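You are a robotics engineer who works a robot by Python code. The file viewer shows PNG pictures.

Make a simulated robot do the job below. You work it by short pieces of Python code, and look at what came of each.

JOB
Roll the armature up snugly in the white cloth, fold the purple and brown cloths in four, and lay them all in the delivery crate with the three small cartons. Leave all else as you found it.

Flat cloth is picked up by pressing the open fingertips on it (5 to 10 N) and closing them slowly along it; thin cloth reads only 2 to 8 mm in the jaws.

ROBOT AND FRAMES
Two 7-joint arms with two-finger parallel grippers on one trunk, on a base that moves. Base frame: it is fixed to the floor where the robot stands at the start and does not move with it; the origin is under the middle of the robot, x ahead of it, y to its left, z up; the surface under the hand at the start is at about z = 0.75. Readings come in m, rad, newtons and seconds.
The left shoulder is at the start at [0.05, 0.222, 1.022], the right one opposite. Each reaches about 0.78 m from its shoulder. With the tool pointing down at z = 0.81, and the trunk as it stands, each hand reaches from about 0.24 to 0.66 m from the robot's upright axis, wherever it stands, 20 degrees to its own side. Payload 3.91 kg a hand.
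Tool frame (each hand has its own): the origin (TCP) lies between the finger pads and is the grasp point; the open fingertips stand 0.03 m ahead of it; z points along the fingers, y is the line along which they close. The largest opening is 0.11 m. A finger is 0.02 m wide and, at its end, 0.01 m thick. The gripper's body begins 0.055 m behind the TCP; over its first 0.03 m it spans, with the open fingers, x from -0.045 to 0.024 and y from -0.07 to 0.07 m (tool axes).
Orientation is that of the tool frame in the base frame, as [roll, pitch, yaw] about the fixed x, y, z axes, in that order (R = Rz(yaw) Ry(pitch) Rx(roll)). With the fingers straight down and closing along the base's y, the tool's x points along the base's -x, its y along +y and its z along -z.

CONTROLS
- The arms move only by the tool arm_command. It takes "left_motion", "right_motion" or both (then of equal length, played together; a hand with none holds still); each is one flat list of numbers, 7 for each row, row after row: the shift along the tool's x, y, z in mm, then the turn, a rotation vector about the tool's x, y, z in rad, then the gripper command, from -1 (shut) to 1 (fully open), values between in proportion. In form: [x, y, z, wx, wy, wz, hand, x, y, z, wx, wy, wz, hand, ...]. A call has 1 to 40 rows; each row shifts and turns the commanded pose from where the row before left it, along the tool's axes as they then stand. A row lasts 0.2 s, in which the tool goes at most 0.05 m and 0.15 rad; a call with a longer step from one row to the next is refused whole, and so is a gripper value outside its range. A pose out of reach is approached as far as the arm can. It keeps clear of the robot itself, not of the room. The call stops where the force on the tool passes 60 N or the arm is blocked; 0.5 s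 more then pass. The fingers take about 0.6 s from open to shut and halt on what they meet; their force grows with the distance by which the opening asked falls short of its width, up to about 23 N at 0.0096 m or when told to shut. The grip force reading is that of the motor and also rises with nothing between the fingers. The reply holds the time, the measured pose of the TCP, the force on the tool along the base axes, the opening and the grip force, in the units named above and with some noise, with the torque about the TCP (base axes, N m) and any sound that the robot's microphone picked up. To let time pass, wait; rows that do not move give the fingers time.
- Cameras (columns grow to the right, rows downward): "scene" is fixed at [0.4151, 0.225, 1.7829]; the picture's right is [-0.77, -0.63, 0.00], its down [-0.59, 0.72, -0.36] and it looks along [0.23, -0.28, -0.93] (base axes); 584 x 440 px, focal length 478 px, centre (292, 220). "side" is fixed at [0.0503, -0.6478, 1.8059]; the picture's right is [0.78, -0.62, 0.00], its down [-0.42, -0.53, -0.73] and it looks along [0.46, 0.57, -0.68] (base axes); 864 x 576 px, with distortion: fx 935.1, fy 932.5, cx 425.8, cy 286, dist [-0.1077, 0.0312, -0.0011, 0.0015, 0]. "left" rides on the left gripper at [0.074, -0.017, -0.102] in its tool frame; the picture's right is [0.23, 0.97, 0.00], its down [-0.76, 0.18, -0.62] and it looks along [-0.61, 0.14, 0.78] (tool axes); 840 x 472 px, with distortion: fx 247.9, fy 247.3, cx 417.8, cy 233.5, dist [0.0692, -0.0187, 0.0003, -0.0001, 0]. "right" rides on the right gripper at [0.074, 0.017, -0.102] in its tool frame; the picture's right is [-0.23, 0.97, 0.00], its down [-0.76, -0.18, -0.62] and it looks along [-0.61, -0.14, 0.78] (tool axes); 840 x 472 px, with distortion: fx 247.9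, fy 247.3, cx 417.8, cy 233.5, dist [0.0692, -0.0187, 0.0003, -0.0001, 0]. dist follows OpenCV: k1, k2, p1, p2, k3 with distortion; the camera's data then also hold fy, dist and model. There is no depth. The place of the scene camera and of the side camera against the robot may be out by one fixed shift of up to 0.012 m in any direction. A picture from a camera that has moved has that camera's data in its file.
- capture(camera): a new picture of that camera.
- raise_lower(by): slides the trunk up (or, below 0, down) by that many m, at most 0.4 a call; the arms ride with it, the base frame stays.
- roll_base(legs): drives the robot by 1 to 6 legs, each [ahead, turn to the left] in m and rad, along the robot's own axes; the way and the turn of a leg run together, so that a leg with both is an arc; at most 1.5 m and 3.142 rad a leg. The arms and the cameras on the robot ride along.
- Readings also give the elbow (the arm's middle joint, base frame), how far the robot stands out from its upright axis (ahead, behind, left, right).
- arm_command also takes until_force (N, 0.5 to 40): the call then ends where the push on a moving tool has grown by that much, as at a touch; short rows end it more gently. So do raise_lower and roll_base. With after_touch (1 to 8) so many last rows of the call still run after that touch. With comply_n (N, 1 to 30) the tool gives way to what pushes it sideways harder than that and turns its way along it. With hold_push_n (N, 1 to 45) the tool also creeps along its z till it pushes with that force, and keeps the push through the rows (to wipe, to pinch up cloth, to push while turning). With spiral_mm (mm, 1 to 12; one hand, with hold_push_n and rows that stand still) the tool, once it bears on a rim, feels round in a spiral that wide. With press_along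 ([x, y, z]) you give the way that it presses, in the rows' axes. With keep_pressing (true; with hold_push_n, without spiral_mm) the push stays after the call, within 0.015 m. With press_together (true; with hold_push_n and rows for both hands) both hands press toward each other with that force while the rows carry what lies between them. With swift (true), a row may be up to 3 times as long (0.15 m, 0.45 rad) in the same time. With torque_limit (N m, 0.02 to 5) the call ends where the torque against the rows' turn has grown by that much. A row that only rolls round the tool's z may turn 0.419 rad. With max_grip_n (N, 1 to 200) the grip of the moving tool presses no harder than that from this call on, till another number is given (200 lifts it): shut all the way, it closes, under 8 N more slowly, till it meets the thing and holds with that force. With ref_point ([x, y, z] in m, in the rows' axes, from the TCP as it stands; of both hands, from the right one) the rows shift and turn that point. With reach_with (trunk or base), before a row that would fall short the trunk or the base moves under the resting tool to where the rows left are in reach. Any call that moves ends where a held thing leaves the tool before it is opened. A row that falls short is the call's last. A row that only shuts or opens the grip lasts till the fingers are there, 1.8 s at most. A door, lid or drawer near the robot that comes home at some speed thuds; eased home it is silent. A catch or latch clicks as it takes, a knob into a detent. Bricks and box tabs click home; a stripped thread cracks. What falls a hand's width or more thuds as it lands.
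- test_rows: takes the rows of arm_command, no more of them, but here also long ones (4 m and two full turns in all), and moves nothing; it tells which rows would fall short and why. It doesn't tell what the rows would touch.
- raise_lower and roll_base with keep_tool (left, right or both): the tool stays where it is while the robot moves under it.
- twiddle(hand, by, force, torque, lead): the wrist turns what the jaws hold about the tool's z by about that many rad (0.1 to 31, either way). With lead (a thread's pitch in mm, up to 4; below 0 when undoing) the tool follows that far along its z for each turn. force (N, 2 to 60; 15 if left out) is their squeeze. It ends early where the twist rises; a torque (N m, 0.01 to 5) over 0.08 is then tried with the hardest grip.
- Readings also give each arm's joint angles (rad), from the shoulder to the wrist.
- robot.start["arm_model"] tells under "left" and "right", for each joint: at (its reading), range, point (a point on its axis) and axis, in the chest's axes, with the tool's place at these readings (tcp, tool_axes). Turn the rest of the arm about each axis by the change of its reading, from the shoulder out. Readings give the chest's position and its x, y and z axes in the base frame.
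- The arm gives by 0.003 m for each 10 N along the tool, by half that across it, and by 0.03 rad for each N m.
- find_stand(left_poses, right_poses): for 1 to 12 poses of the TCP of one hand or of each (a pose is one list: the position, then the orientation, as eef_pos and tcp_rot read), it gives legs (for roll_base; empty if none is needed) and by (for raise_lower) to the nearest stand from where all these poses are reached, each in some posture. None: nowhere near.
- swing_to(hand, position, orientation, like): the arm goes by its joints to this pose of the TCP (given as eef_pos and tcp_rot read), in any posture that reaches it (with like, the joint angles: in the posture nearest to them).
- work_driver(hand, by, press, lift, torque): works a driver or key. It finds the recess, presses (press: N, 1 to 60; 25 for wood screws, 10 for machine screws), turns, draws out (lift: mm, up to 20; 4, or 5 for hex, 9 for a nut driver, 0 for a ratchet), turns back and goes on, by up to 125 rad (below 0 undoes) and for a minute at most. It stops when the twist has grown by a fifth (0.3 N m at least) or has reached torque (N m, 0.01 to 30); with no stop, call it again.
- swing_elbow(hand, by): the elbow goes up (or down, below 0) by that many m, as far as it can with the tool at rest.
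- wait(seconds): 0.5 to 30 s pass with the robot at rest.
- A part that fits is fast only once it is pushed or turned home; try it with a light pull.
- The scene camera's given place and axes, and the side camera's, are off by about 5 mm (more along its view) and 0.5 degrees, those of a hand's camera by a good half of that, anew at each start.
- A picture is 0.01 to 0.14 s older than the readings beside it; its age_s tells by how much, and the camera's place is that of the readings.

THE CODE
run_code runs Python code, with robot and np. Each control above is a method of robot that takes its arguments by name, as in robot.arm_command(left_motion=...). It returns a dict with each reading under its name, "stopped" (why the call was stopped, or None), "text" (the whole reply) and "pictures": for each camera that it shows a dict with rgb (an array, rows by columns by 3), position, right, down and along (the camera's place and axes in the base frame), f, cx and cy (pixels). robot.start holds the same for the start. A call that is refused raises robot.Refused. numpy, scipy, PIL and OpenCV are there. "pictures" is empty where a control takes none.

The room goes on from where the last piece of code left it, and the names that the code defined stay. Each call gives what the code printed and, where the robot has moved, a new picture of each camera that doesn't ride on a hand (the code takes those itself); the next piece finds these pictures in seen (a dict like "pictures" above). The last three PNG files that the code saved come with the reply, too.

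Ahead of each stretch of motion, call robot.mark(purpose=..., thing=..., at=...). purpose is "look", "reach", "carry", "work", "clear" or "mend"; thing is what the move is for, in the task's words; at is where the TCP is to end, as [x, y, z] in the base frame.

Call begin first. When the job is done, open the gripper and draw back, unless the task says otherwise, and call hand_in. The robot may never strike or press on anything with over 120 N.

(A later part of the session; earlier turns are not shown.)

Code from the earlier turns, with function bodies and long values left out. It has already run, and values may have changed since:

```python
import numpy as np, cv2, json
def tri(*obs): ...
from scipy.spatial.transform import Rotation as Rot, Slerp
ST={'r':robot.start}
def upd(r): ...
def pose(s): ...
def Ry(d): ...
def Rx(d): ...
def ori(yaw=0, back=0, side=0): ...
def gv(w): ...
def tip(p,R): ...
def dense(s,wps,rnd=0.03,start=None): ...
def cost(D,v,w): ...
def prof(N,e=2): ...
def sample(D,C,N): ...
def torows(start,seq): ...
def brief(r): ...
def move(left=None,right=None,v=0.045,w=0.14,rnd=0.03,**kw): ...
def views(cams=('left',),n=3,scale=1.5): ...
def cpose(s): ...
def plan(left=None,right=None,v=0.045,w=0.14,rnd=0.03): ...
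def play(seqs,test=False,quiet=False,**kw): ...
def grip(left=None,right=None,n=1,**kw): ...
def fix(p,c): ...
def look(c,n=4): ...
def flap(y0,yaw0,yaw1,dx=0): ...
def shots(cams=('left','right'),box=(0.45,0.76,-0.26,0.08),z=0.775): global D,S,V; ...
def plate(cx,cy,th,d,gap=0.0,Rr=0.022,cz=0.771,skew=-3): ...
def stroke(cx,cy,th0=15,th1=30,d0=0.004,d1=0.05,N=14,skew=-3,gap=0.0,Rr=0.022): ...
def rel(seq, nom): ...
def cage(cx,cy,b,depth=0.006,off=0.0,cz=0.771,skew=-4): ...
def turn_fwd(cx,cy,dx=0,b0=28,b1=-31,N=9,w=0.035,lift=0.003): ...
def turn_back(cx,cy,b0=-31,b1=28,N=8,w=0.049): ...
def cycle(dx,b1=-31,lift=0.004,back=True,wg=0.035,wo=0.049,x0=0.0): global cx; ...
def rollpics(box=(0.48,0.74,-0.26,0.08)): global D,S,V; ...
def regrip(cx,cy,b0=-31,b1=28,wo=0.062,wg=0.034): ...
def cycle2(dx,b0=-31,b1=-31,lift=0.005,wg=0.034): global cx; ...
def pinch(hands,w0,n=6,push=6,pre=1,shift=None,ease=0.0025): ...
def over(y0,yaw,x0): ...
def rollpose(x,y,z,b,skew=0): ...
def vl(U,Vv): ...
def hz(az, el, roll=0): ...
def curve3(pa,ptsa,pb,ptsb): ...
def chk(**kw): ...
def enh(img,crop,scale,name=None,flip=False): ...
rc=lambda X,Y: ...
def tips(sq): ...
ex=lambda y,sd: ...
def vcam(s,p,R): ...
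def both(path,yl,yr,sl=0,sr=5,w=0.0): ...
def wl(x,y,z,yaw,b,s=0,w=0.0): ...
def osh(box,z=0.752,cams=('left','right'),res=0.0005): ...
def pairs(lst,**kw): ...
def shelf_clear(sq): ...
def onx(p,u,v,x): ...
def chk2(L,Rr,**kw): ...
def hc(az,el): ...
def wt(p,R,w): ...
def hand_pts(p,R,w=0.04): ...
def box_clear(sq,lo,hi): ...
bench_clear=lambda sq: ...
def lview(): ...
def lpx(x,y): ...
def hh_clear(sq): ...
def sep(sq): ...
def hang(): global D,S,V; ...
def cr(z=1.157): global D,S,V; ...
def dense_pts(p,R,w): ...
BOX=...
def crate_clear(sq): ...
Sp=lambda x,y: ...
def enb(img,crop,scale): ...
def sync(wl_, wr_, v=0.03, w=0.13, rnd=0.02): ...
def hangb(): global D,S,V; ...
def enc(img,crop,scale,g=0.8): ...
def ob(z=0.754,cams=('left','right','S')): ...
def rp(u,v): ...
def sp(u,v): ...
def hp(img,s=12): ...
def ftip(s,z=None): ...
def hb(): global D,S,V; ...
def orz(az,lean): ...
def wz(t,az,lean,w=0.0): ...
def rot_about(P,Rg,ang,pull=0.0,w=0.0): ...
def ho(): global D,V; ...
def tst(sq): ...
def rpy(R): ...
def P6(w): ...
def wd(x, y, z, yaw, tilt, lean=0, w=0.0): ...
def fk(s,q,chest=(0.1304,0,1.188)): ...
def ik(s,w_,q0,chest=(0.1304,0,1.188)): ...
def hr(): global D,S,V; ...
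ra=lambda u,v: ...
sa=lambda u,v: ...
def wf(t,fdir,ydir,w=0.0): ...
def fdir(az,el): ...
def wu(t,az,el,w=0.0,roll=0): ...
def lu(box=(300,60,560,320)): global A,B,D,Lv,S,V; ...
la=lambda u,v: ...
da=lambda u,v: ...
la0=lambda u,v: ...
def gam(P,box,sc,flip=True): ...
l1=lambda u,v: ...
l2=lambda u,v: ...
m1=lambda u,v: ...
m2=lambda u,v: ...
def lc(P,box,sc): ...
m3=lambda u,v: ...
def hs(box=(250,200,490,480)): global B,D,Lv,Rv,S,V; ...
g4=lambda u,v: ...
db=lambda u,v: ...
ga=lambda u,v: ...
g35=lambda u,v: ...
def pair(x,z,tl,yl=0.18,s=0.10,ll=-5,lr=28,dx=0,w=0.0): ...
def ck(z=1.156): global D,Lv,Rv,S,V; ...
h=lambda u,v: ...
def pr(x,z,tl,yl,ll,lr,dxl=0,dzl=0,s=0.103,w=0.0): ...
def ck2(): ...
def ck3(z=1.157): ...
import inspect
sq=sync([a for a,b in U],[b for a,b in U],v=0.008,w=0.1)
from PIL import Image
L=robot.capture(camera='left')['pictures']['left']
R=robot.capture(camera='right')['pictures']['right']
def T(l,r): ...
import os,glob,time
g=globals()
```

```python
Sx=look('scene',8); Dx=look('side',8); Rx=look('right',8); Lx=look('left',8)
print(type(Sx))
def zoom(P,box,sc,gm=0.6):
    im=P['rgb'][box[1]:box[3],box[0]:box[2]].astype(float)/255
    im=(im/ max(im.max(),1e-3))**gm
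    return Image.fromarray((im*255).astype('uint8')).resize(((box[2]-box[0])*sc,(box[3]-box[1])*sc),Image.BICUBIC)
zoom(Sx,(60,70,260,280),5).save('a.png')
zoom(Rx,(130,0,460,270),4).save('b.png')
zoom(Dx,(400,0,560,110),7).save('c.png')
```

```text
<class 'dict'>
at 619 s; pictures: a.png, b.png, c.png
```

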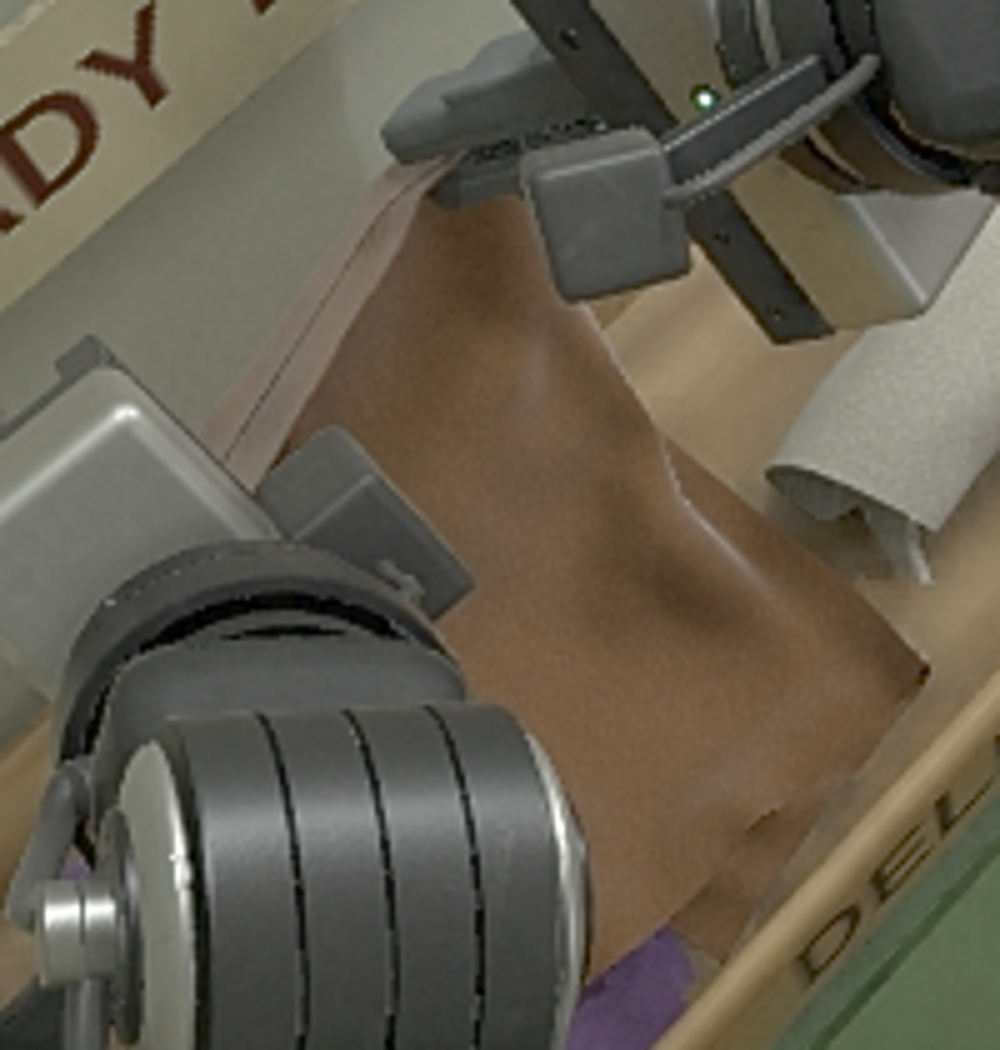

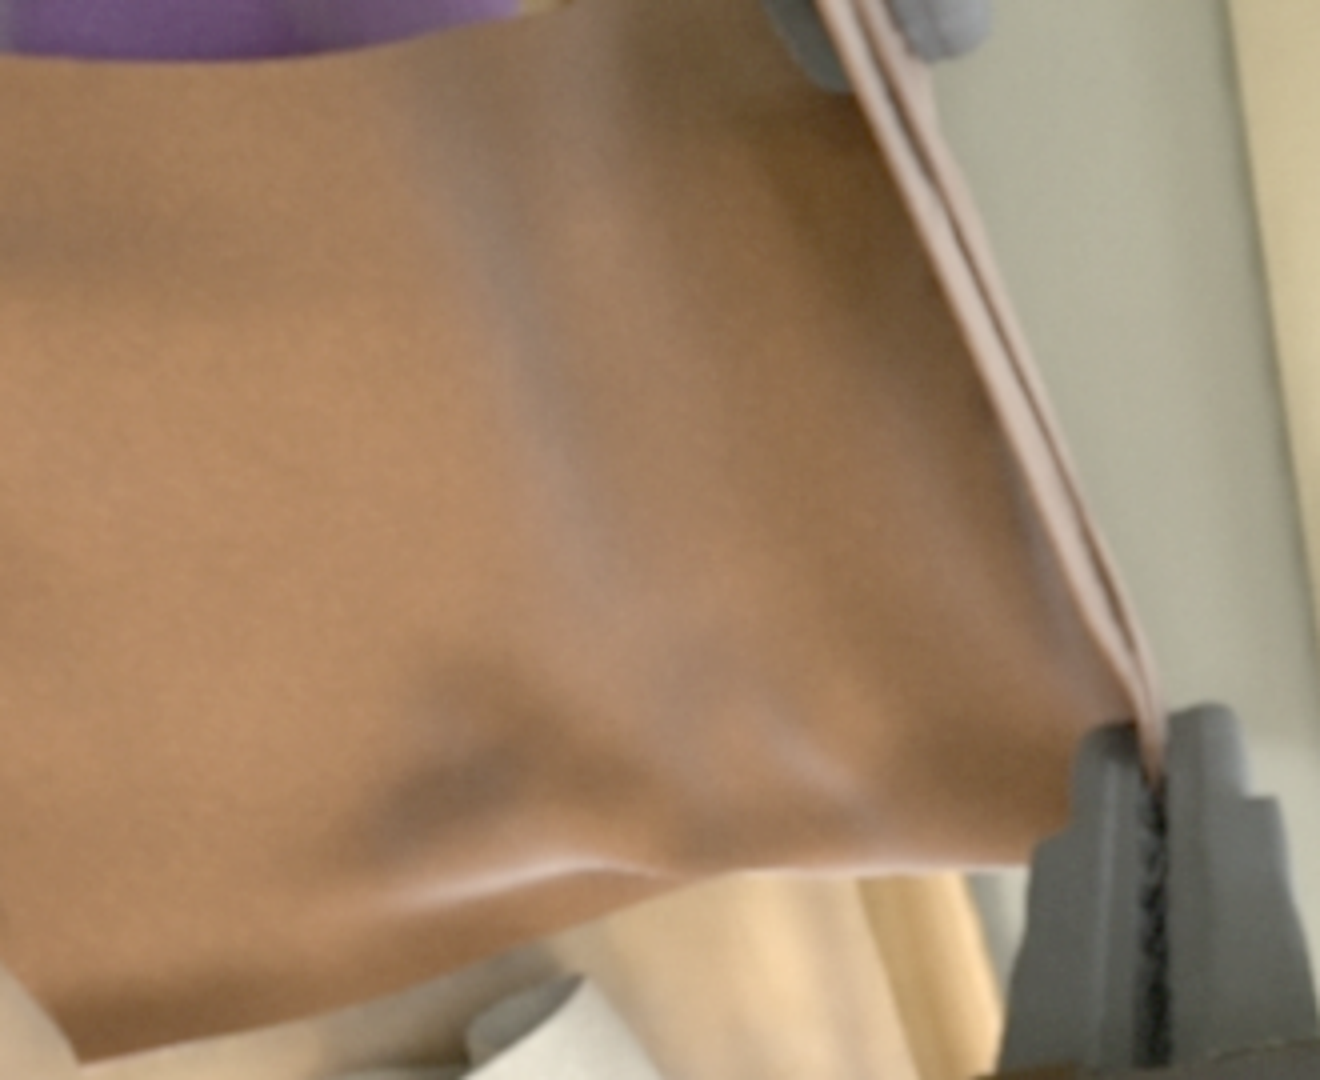

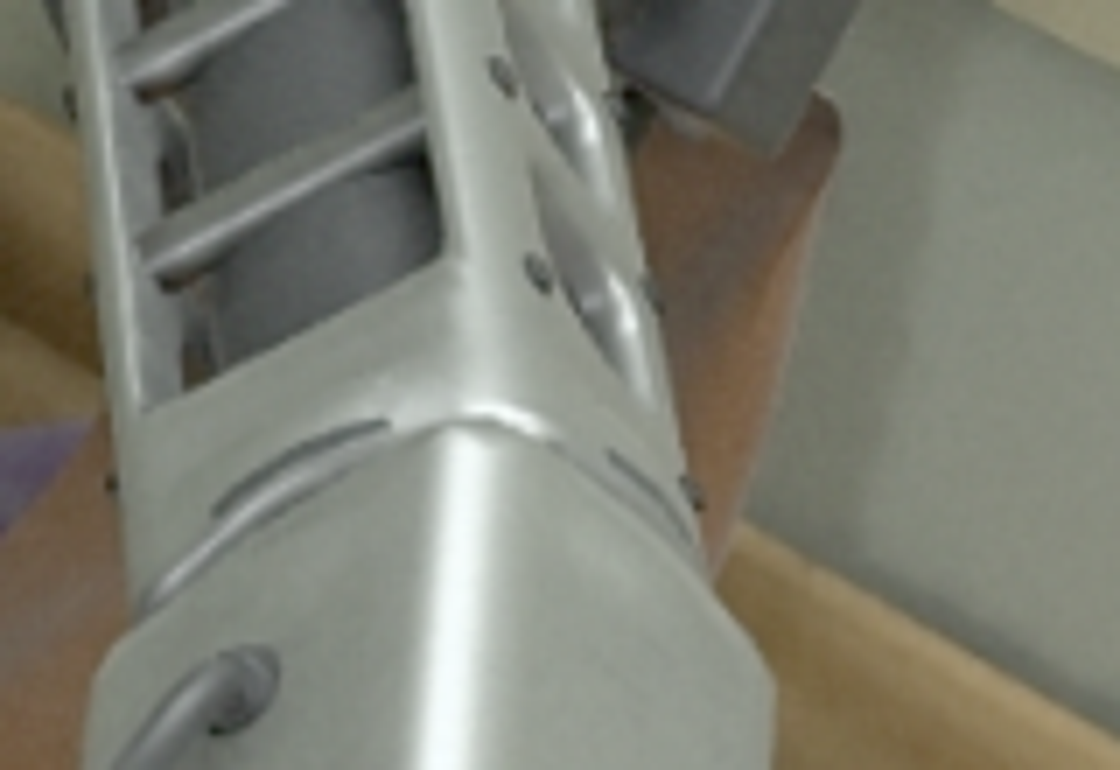

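```python
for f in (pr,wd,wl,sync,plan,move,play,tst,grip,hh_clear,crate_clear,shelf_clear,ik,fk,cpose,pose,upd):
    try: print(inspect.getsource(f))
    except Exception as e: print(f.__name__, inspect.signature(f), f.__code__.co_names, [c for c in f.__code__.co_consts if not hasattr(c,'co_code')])
print(pr(0.748,1.305,52,0.182,-11,20,-0.007,-0.012,0.102))
print(sq['left'][-1])
```

```text
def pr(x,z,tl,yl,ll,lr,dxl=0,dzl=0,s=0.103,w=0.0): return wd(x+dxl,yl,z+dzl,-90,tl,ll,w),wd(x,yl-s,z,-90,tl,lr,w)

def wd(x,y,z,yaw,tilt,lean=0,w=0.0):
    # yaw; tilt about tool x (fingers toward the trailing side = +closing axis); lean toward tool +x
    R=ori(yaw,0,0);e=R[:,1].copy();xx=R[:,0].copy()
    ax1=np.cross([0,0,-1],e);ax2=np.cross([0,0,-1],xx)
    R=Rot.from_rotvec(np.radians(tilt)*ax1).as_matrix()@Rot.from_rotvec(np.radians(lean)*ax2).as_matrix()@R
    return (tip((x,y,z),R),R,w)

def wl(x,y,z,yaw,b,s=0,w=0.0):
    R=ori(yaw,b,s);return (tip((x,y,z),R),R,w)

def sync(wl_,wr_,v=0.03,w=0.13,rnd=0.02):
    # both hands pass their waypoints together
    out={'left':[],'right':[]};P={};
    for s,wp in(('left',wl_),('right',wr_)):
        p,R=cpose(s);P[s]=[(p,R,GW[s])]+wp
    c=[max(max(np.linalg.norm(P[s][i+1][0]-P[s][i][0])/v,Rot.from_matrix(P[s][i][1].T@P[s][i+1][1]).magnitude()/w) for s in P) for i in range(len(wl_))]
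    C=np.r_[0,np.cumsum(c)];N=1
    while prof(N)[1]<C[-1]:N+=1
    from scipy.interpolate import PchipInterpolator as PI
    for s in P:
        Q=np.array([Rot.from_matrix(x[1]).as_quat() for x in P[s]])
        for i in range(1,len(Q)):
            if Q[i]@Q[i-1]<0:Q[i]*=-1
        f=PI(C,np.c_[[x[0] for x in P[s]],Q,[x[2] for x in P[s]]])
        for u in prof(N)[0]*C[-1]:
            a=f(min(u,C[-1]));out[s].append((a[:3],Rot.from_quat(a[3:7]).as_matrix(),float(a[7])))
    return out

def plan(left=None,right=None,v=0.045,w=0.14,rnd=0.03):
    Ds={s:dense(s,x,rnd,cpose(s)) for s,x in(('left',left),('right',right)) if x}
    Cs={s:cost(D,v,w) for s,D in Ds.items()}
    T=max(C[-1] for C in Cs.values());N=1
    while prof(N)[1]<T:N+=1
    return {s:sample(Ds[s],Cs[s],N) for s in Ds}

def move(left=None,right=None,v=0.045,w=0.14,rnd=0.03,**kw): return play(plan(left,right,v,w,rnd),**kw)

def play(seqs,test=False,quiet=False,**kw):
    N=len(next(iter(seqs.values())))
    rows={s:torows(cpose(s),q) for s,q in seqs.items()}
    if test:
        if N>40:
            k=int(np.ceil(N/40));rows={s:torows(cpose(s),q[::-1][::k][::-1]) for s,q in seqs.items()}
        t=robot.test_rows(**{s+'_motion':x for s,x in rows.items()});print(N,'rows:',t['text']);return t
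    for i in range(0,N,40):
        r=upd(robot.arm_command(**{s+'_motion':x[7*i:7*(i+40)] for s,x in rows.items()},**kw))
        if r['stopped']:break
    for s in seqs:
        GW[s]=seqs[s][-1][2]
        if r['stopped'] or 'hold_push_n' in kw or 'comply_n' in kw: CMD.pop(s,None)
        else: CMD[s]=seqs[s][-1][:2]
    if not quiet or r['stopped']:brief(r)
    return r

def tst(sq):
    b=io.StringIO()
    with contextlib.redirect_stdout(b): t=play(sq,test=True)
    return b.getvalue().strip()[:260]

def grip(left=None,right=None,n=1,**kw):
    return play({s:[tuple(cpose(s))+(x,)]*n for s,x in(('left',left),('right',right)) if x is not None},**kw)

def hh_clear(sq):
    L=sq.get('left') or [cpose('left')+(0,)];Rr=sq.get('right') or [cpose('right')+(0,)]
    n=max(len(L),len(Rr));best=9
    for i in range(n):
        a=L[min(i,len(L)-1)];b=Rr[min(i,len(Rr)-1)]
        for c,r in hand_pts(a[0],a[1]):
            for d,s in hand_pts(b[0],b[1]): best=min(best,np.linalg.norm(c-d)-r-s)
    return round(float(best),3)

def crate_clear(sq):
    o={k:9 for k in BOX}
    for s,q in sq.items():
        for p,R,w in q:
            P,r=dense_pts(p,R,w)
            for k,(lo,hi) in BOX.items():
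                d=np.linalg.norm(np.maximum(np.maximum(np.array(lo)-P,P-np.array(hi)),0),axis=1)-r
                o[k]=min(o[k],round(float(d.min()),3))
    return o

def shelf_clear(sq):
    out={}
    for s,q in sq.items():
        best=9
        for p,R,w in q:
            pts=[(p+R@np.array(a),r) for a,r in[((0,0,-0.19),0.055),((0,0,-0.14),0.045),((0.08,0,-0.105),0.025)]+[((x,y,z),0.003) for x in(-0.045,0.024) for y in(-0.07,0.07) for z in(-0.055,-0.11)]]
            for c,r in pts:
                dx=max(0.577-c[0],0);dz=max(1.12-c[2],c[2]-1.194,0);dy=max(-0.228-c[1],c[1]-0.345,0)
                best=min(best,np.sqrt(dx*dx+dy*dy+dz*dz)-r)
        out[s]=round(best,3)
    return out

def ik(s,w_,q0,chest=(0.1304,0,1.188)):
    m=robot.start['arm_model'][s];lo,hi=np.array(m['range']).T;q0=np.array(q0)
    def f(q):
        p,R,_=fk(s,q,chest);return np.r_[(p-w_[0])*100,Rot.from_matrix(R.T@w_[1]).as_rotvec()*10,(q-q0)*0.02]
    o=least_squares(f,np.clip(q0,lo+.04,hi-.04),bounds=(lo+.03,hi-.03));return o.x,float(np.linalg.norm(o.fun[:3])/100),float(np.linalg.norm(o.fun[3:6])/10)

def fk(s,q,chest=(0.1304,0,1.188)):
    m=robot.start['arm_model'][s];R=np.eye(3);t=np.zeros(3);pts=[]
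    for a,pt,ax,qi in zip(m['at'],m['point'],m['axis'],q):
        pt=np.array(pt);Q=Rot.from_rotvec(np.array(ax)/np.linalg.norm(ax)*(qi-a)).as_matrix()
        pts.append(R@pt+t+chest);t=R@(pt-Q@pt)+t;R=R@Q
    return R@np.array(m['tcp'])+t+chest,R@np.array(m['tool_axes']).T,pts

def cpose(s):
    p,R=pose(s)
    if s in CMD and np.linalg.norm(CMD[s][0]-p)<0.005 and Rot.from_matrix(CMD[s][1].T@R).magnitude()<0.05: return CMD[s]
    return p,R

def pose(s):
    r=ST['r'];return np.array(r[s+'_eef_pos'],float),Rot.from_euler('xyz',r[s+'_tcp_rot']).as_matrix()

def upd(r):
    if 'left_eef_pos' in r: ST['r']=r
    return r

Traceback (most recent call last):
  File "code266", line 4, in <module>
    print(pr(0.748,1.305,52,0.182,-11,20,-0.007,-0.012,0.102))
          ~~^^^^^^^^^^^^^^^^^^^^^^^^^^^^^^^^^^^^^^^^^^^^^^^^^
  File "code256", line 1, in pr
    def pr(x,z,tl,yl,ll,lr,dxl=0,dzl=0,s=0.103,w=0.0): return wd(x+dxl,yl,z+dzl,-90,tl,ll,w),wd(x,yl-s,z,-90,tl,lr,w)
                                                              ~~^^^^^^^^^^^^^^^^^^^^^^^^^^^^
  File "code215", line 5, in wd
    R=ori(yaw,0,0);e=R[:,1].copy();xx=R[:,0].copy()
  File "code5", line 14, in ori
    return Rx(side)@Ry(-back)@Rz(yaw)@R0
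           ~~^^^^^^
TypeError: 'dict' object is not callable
at 619 s; pictures: none, as the robot has not moved
```

```python
def Rx(a): return Rot.from_rotvec([a,0,0]).as_matrix()
import dis,types
used={}
for k,v in list(globals().items()):
    if isinstance(v,types.FunctionType) and v.__code__.co_filename.startswith('code'):
        def names(c):
            s={i.argval for i in dis.get_instructions(c) if i.opname=='LOAD_GLOBAL'}
            for x in c.co_consts:
                if hasattr(x,'co_code'): s|=names(x)
            return s
        for n in names(v.__code__)&{'Sx','Dx','Lx','T','L','R','S','D','g','f','zoom','k','v','n','l','r','p','c','t','U','sq'}: used.setdefault(n,[]).append(k)
print(used)
a,b=pr(0.748,1.305,52,0.182,-11,20,-0.007,-0.012,0.102)
print(a[0],cpose('left')[0],np.abs(a[1]-cpose('left')[1]).max(), b[0],cpose('right')[0],np.abs(b[1]-cpose('right')[1]).max())
print(BOX); print(robot.start['arm_model']['left']['range'],robot.start['arm_model']['right']['range'])
```

```text
{'S': ['cr', 'shots', 'rollpics', 'Sp', 'hang', 'hangb', 'ob', 'hb', 'hr', 'ck', 'ck2', 'ck3'], 'D': ['cr', 'shots', 'rollpics', 'hang', 'hangb', 'ob', 'hb', 'ho', 'hr', 'lu', 'hs', 'ck'], 'R': ['T'], 'L': ['T']}
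[0.71779402 0.18772427 1.3111305 ] [0.71779402 0.18772427 1.3111305 ] 2.220446049250313e-16 [0.72578536 0.0697394  1.32235598] [0.72578536 0.0697394  1.32235598] 1.1102230246251565e-16
{'front': ((0.577, -0.23, 1.12), (0.598, 0.333, 1.194)), 'end': ((0.588, 0.321, 1.12), (0.79, 0.333, 1.194)), 'wall': ((0.785, -1, 0.7), (0.9, 1, 2)), 'back': ((0.775, -0.23, 1.12), (0.79, 0.333, 1.194)), 'tray': ((0.57, 0.36, 1.1), (0.79, 0.8, 1.185)), 'roll': ((0.64, -0.2, 1.15), (0.72, 0.056, 1.21)), 'floor': ((0.577, -0.23, 1.12), (0.79, 0.345, 1.152))}
[[-1.15192, 2.96706], [-0.40143, 2.56563], [-2.56563, 2.56563], [0.03491, 2.51327], [-2.86234, 2.86234], [-2.00713, 2.00713], [-3.00197, 3.00197]] [[-1.15192, 2.96706], [-0.40143, 2.56563], [-2.56563, 2.56563], [0.03491, 2.51327], [-2.86234, 2.86234], [-2.00713, 2.00713], [-3.00197, 3.00197]]
at 619 s; pictures: none, as the robot has not moved
```

```python
def Rx(d): return Rot.from_euler('x',d,degrees=True).as_matrix()
def rotp(pair,phi):
    (pl,Rl,wl_),(pr_,Rr,wr_)=pair
    c=pl+0.03*Rl[:,2];Q=Rx(phi)
    return (c+Q@(pl-c),Q@Rl,wl_),(c+Q@(pr_-c),Q@Rr,wr_)
for yl,phi in((0.17,25),(0.19,25),(0.19,20)):
    H=rotp(pr(0.565,1.332,50,yl,-11,20,-0.007,-0.012,0.102),phi)
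    U=[pr(0.68,1.375,52,0.182,-11,20,-0.007,-0.012,0.102),pr(0.585,1.40,52,0.182,-11,20,-0.007,-0.012,0.102),H]
    sq=sync([a for a,b in U],[b for a,b in U],v=0.02,w=0.1)
    print(yl,phi,[ (h[0]+0.03*h[1][:,2]).round(3) for h in H],[h[1][:,2].round(2) for h in H])
    print(tst(sq)); print(crate_clear({'left':sq['left']}),crate_clear({'right':sq['right']}),hh_clear(sq))
    q=ST['r']['left_joint angles'];print(ik('left',H[0],q));print(ik('right',H[1],ST['r']['right_joint angles']))
```

```text
0.17 25 [array([0.558, 0.17 , 1.32 ]), array([0.565, 0.072, 1.288])] [array([ 0.75,  0.09, -0.65]), array([ 0.72,  0.57, -0.4 ])]
18 rows: every row is in reach
{'front': 0.106, 'end': 0.141, 'wall': 0.041, 'back': 0.107, 'tray': 0.168, 'roll': 0.136, 'floor': 0.14} {'front': 0.082, 'end': 0.257, 'wall': 0.033, 'back': 0.114, 'tray': 0.295, 'roll': 0.087, 'floor': 0.123} 0.036
(array([ 2.41891222,  0.75815136, -1.49145262,  1.97784219,  1.56199012,
       -1.72895447, -0.68545082]), 1.2494446941483207e-07, 1.7561673255143182e-06)
(array([ 2.29318572,  0.47195186, -1.59937885,  2.04211301, -1.92743703,
        0.94598945,  0.413054  ]), 3.6507971761991527e-07, 1.301009599434169e-05)
0.19 25 [array([0.558, 0.19 , 1.32 ]), array([0.565, 0.092, 1.288])] [array([ 0.75,  0.09, -0.65]), array([ 0.72,  0.57, -0.4 ])]
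18 rows: every row is in reach
{'front': 0.106, 'end': 0.141, 'wall': 0.041, 'back': 0.107, 'tray': 0.168, 'roll': 0.136, 'floor': 0.14} {'front': 0.082, 'end': 0.238, 'wall': 0.033, 'back': 0.114, 'tray': 0.276, 'roll': 0.087, 'floor': 0.123} 0.036
(array([ 2.41170562,  0.82076512, -1.48242236,  1.99300047,  1.55605242,
       -1.73190162, -0.73376313]), 1.2649576125942587e-07, 1.55356475196681e-06)
(array([ 2.2876805 ,  0.4017066 , -1.59333529,  1.99807586, -1.94497123,
        0.95981301,  0.44113024]), 3.6138834739068513e-07, 1.3016663752134602e-05)
0.19 20 [array([0.558, 0.19 , 1.32 ]), array([0.565, 0.09 , 1.296])] [array([ 0.75,  0.04, -0.66]), array([ 0.72,  0.53, -0.45])]
18 rows: every row is in reach
{'front': 0.105, 'end': 0.141, 'wall': 0.041, 'back': 0.107, 'tray': 0.167, 'roll': 0.136, 'floor': 0.139} {'front': 0.091, 'end': 0.244, 'wall': 0.033, 'back': 0.114, 'tray': 0.281, 'roll': 0.087, 'floor': 0.132} 0.037
(array([ 2.39396823,  0.85681289, -1.45813995,  1.99592003,  1.5757278 ,
       -1.69452176, -0.69878404]), 1.3029084447303127e-07, 1.5190836525866755e-06)
(array([ 2.40763994,  0.37497606, -1.66867805,  1.93917552, -1.78861227,
        0.92394518,  0.32723357]), 3.3507484511730543e-07, 1.1638030090725922e-05)
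at 619 s; pictures: scene, side
```

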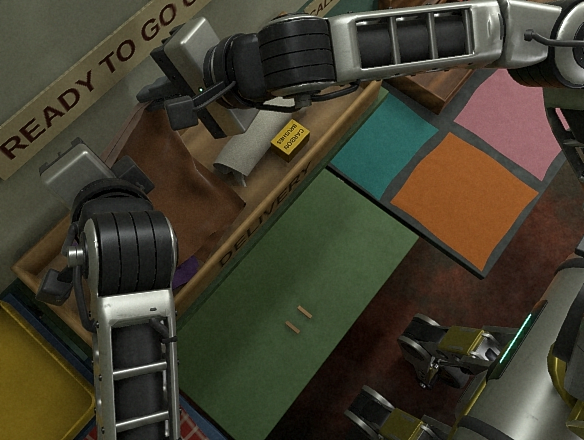

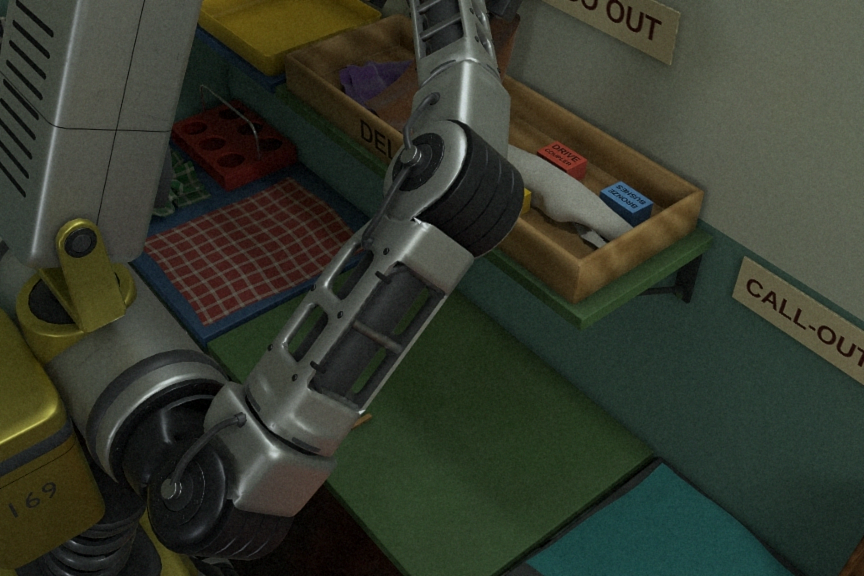

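```python
U=[pr(0.69,1.37,51,0.182,-11,20,-0.007,-0.012,0.102),pr(0.60,1.415,50,0.182,-11,20,-0.007,-0.012,0.102),pr(0.545,1.405,50,0.182,-11,20,-0.007,-0.012,0.102)]
sq=sync([a for a,b in U],[b for a,b in U],v=0.022,w=0.1)
t=tst(sq); print(t)
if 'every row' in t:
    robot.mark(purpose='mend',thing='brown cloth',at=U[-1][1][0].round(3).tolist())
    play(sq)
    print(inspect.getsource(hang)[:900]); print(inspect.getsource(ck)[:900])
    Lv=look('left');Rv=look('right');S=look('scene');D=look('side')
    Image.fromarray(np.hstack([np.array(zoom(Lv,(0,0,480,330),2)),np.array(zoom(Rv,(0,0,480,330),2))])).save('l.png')
```

```text
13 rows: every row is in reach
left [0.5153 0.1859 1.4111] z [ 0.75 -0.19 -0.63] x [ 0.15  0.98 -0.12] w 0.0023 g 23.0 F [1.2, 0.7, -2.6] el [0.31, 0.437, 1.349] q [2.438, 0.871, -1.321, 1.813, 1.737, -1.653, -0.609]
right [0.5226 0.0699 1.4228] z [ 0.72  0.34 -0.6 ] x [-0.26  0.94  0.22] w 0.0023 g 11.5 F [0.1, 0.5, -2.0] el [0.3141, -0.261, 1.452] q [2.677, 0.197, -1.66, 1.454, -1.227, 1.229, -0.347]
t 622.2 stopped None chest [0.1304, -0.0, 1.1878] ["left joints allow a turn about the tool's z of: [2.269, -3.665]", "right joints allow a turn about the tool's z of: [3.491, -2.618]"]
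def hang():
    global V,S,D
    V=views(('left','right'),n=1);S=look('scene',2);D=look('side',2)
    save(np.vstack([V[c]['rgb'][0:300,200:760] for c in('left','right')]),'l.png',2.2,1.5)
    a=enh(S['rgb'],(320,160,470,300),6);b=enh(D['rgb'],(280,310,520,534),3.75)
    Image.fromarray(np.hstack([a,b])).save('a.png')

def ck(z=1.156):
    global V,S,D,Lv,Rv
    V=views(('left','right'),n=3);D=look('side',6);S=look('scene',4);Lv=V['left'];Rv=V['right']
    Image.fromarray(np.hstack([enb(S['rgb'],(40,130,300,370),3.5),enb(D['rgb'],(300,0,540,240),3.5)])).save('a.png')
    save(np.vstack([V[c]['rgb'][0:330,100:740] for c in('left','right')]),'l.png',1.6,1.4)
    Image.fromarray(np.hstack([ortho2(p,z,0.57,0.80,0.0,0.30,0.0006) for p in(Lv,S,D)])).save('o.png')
at 622 s; pictures: scene, side, l.png
```

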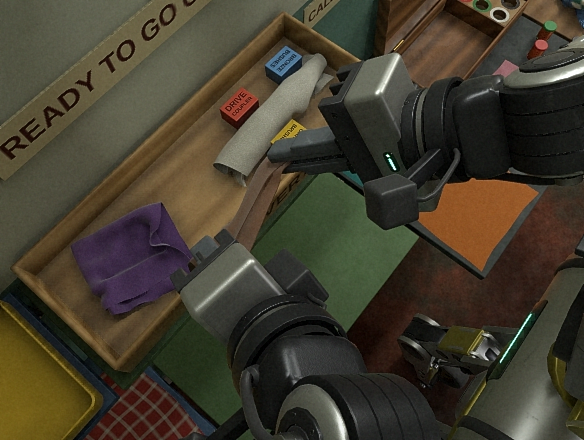

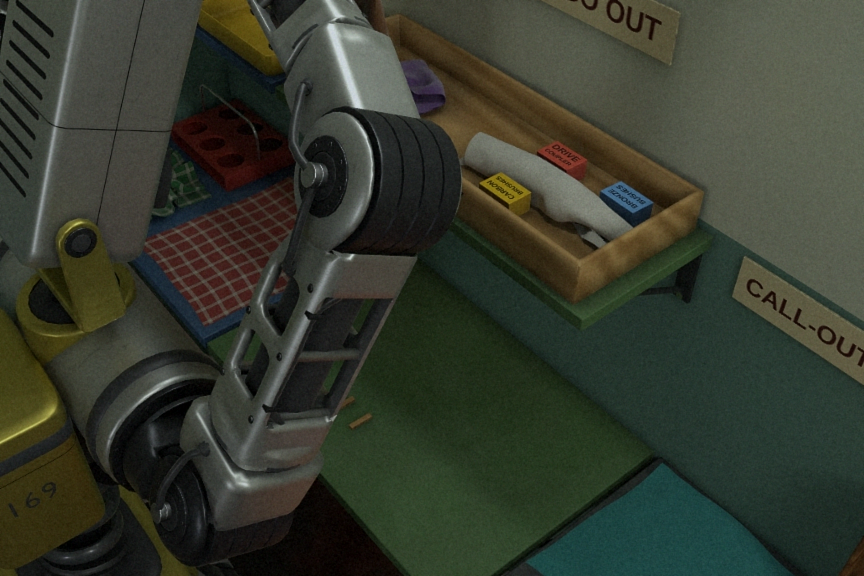

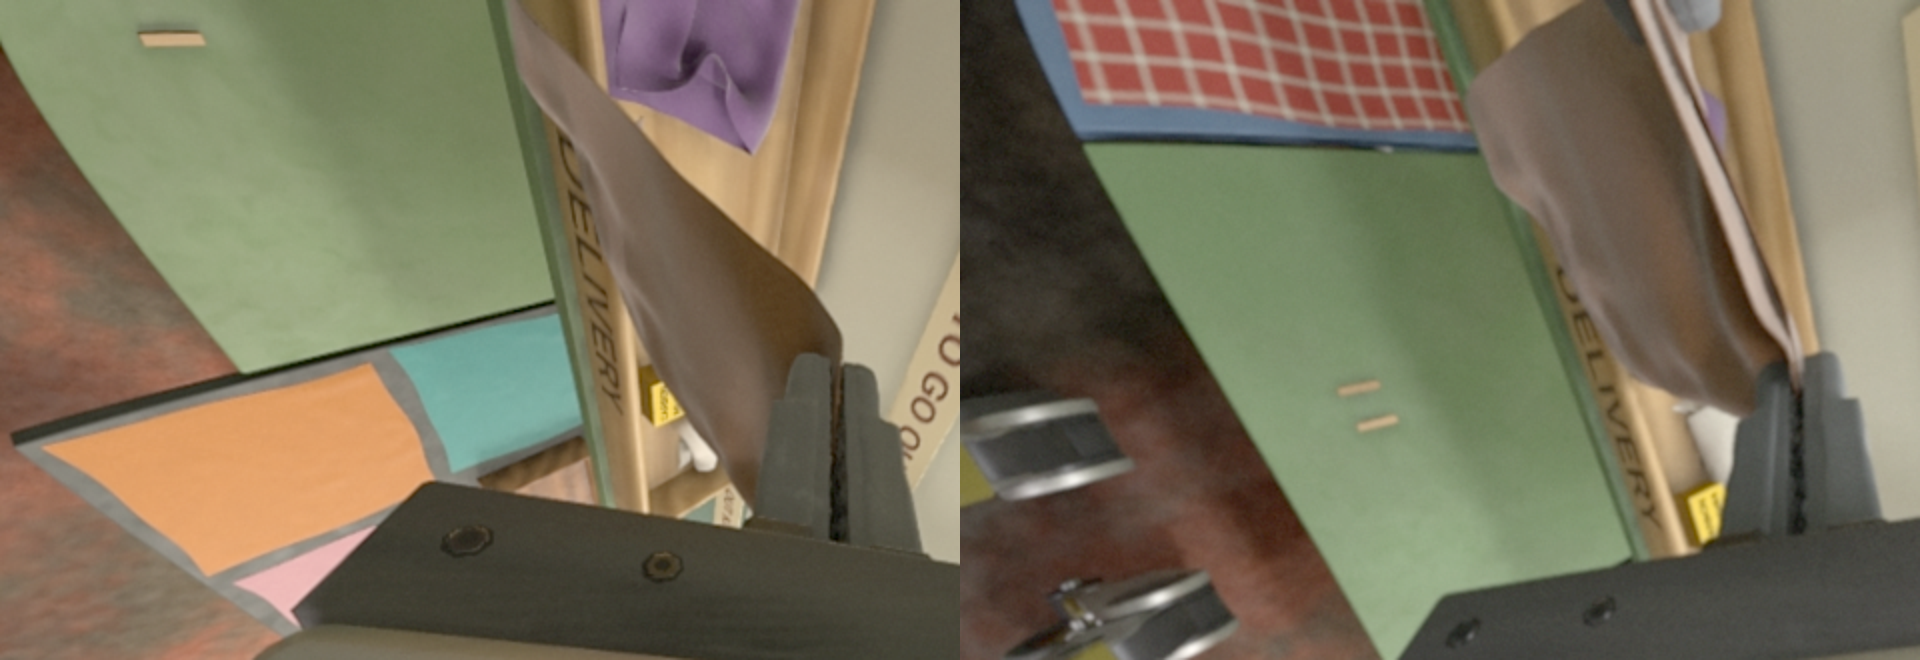

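```python
H=rotp(pr(0.562,1.332,50,0.18,-11,20,-0.007,-0.012,0.102),25)
M=rotp(pr(0.548,1.36,50,0.18,-11,20,-0.007,-0.012,0.102),15)
U=[M,H]
sq=sync([a for a,b in U],[b for a,b in U],v=0.018,w=0.08)
t=tst(sq); print(t)
if 'every row' in t:
    robot.mark(purpose='mend',thing='brown cloth',at=H[0][0].round(3).tolist())
    play(sq)
    Lv=look('left');Rv=look('right');S=look('scene');D=look('side')
    Image.fromarray(np.hstack([np.array(zoom(Lv,(100,0,580,330),2)),np.array(zoom(Rv,(100,0,580,330),2))])).save('l.png')
    Image.fromarray(np.hstack([np.array(zoom(S,(120,140,340,340),4)),np.array(zoom(D,(280,20,500,220),4))])).save('a.png')
```

```text
9 rows: every row is in reach
left [0.5327 0.1751 1.3391] z [ 0.75  0.1  -0.66] x [0.14 0.94 0.31] w 0.0023 g 22.7 F [-0.7, 1.8, -2.8] el [0.329, 0.417, 1.357] q [2.416, 0.78, -1.48, 1.984, 1.567, -1.744, -0.7]
right [0.5394 0.0654 1.2999] z [ 0.72  0.56 -0.4 ] x [-0.27  0.76  0.59] w 0.0023 g 12.2 F [-0.4, -2.1, -1.4] el [0.338, -0.32, 1.421] q [2.569, 0.398, -1.869, 2.032, -1.861, 0.714, 0.546]
t 624.6 stopped None chest [0.1303, 0.0001, 1.1873] ["left joints allow a turn about the tool's z of: [2.269, -3.665]", "right joints allow a turn about the tool's z of: [3.491, -3.84]"]
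at 625 s; pictures: scene, side, l.png, a.png
```

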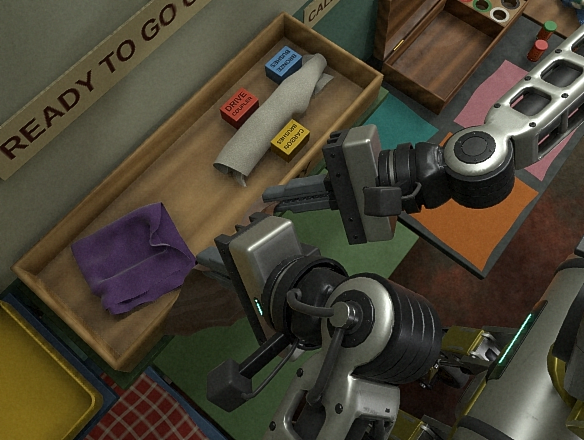

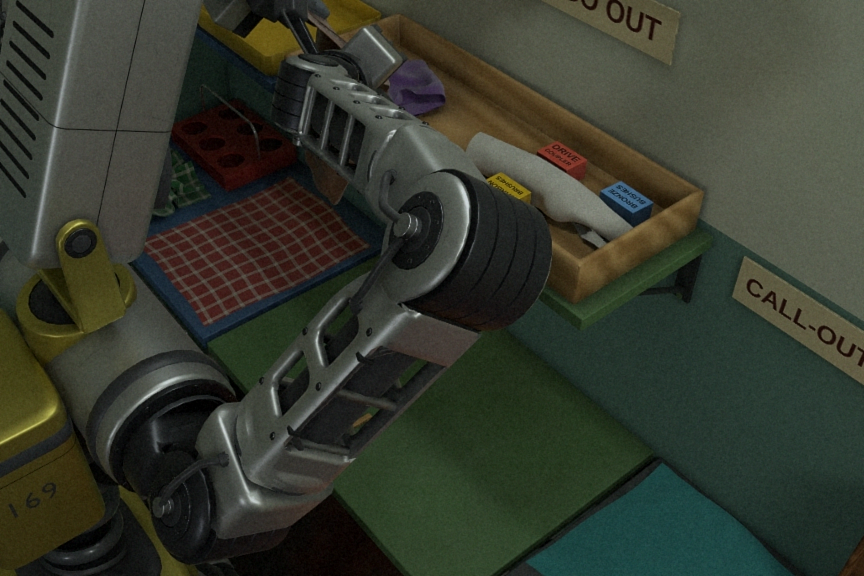

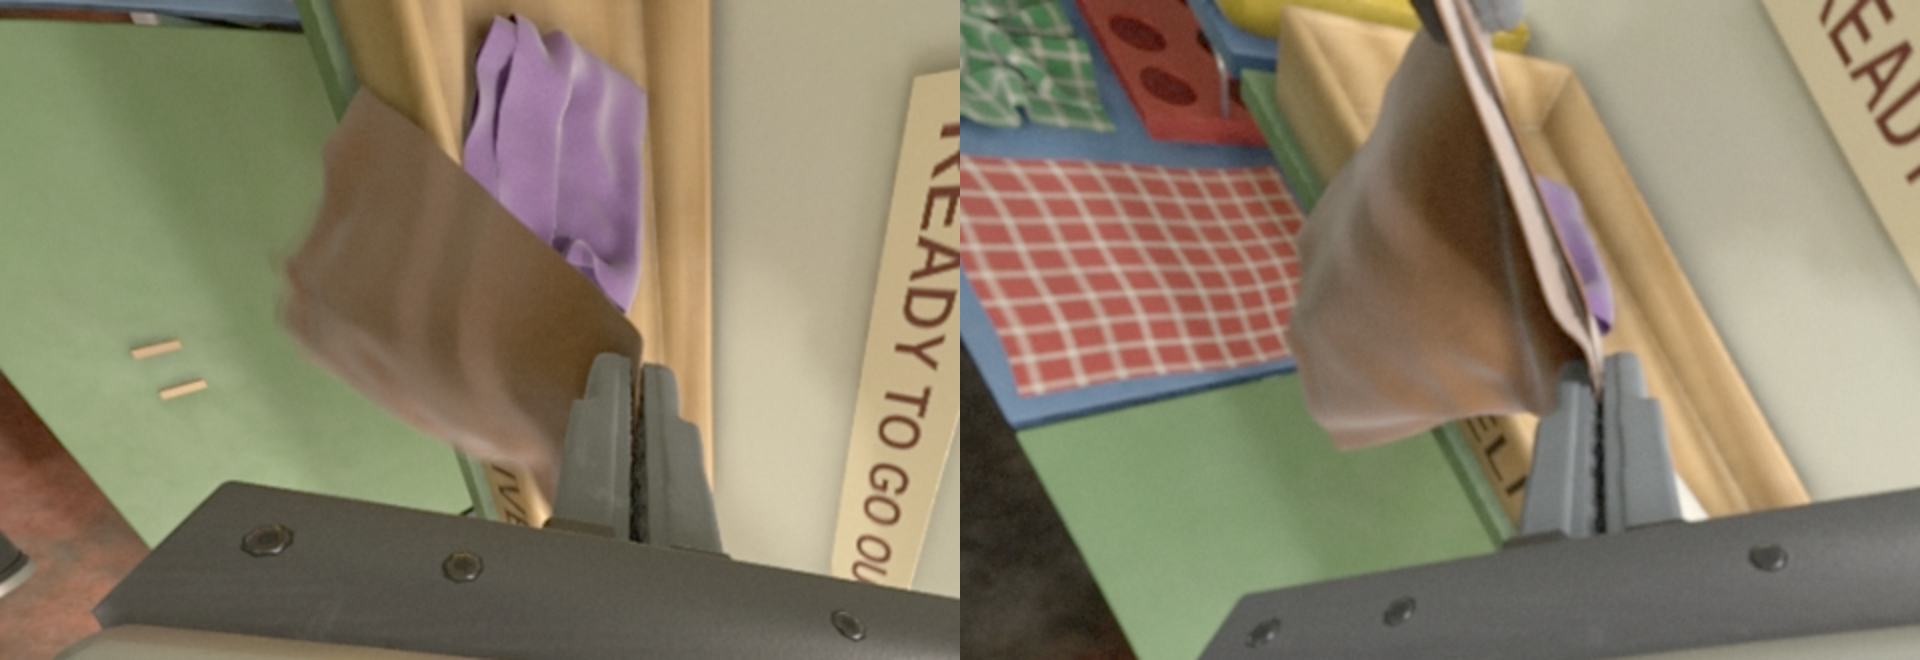

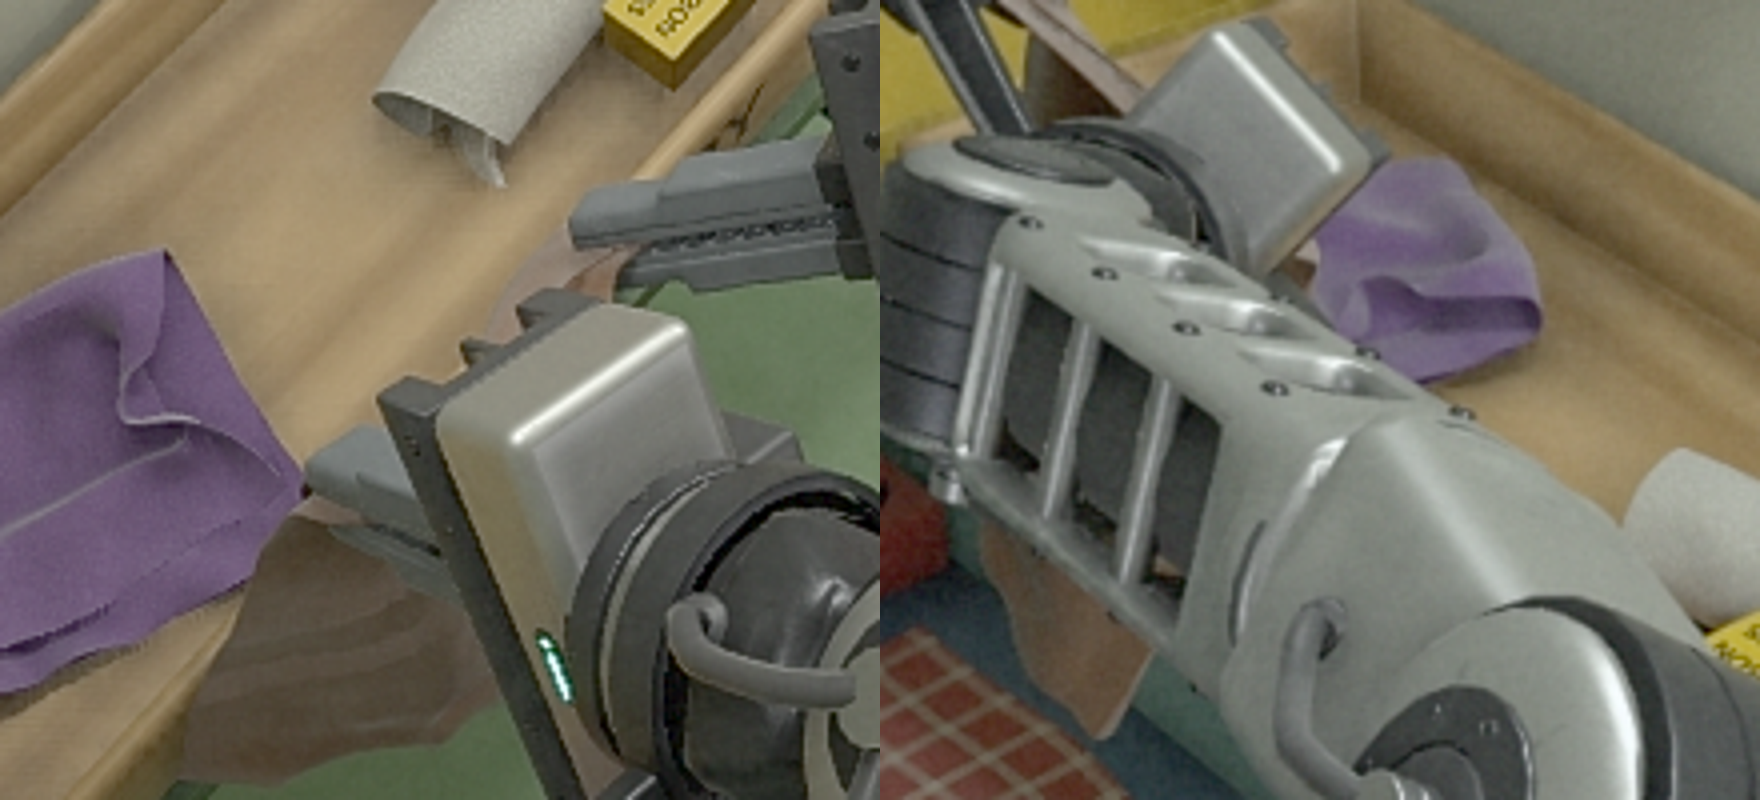

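```python
Lv=look('left',2);Rv=look('right',2);S=look('scene',3);D=look('side',3)
zoom(Lv,(180,10,460,270),4).save('l.png');zoom(Rv,(200,0,480,260),4).save('r.png')
Image.fromarray(np.hstack([np.array(zoom(S,(150,240,270,350),7)),np.array(zoom(D,(270,110,390,220),7))])).save('a.png')
```

```text
at 625 s; pictures: l.png, r.png, a.png
```

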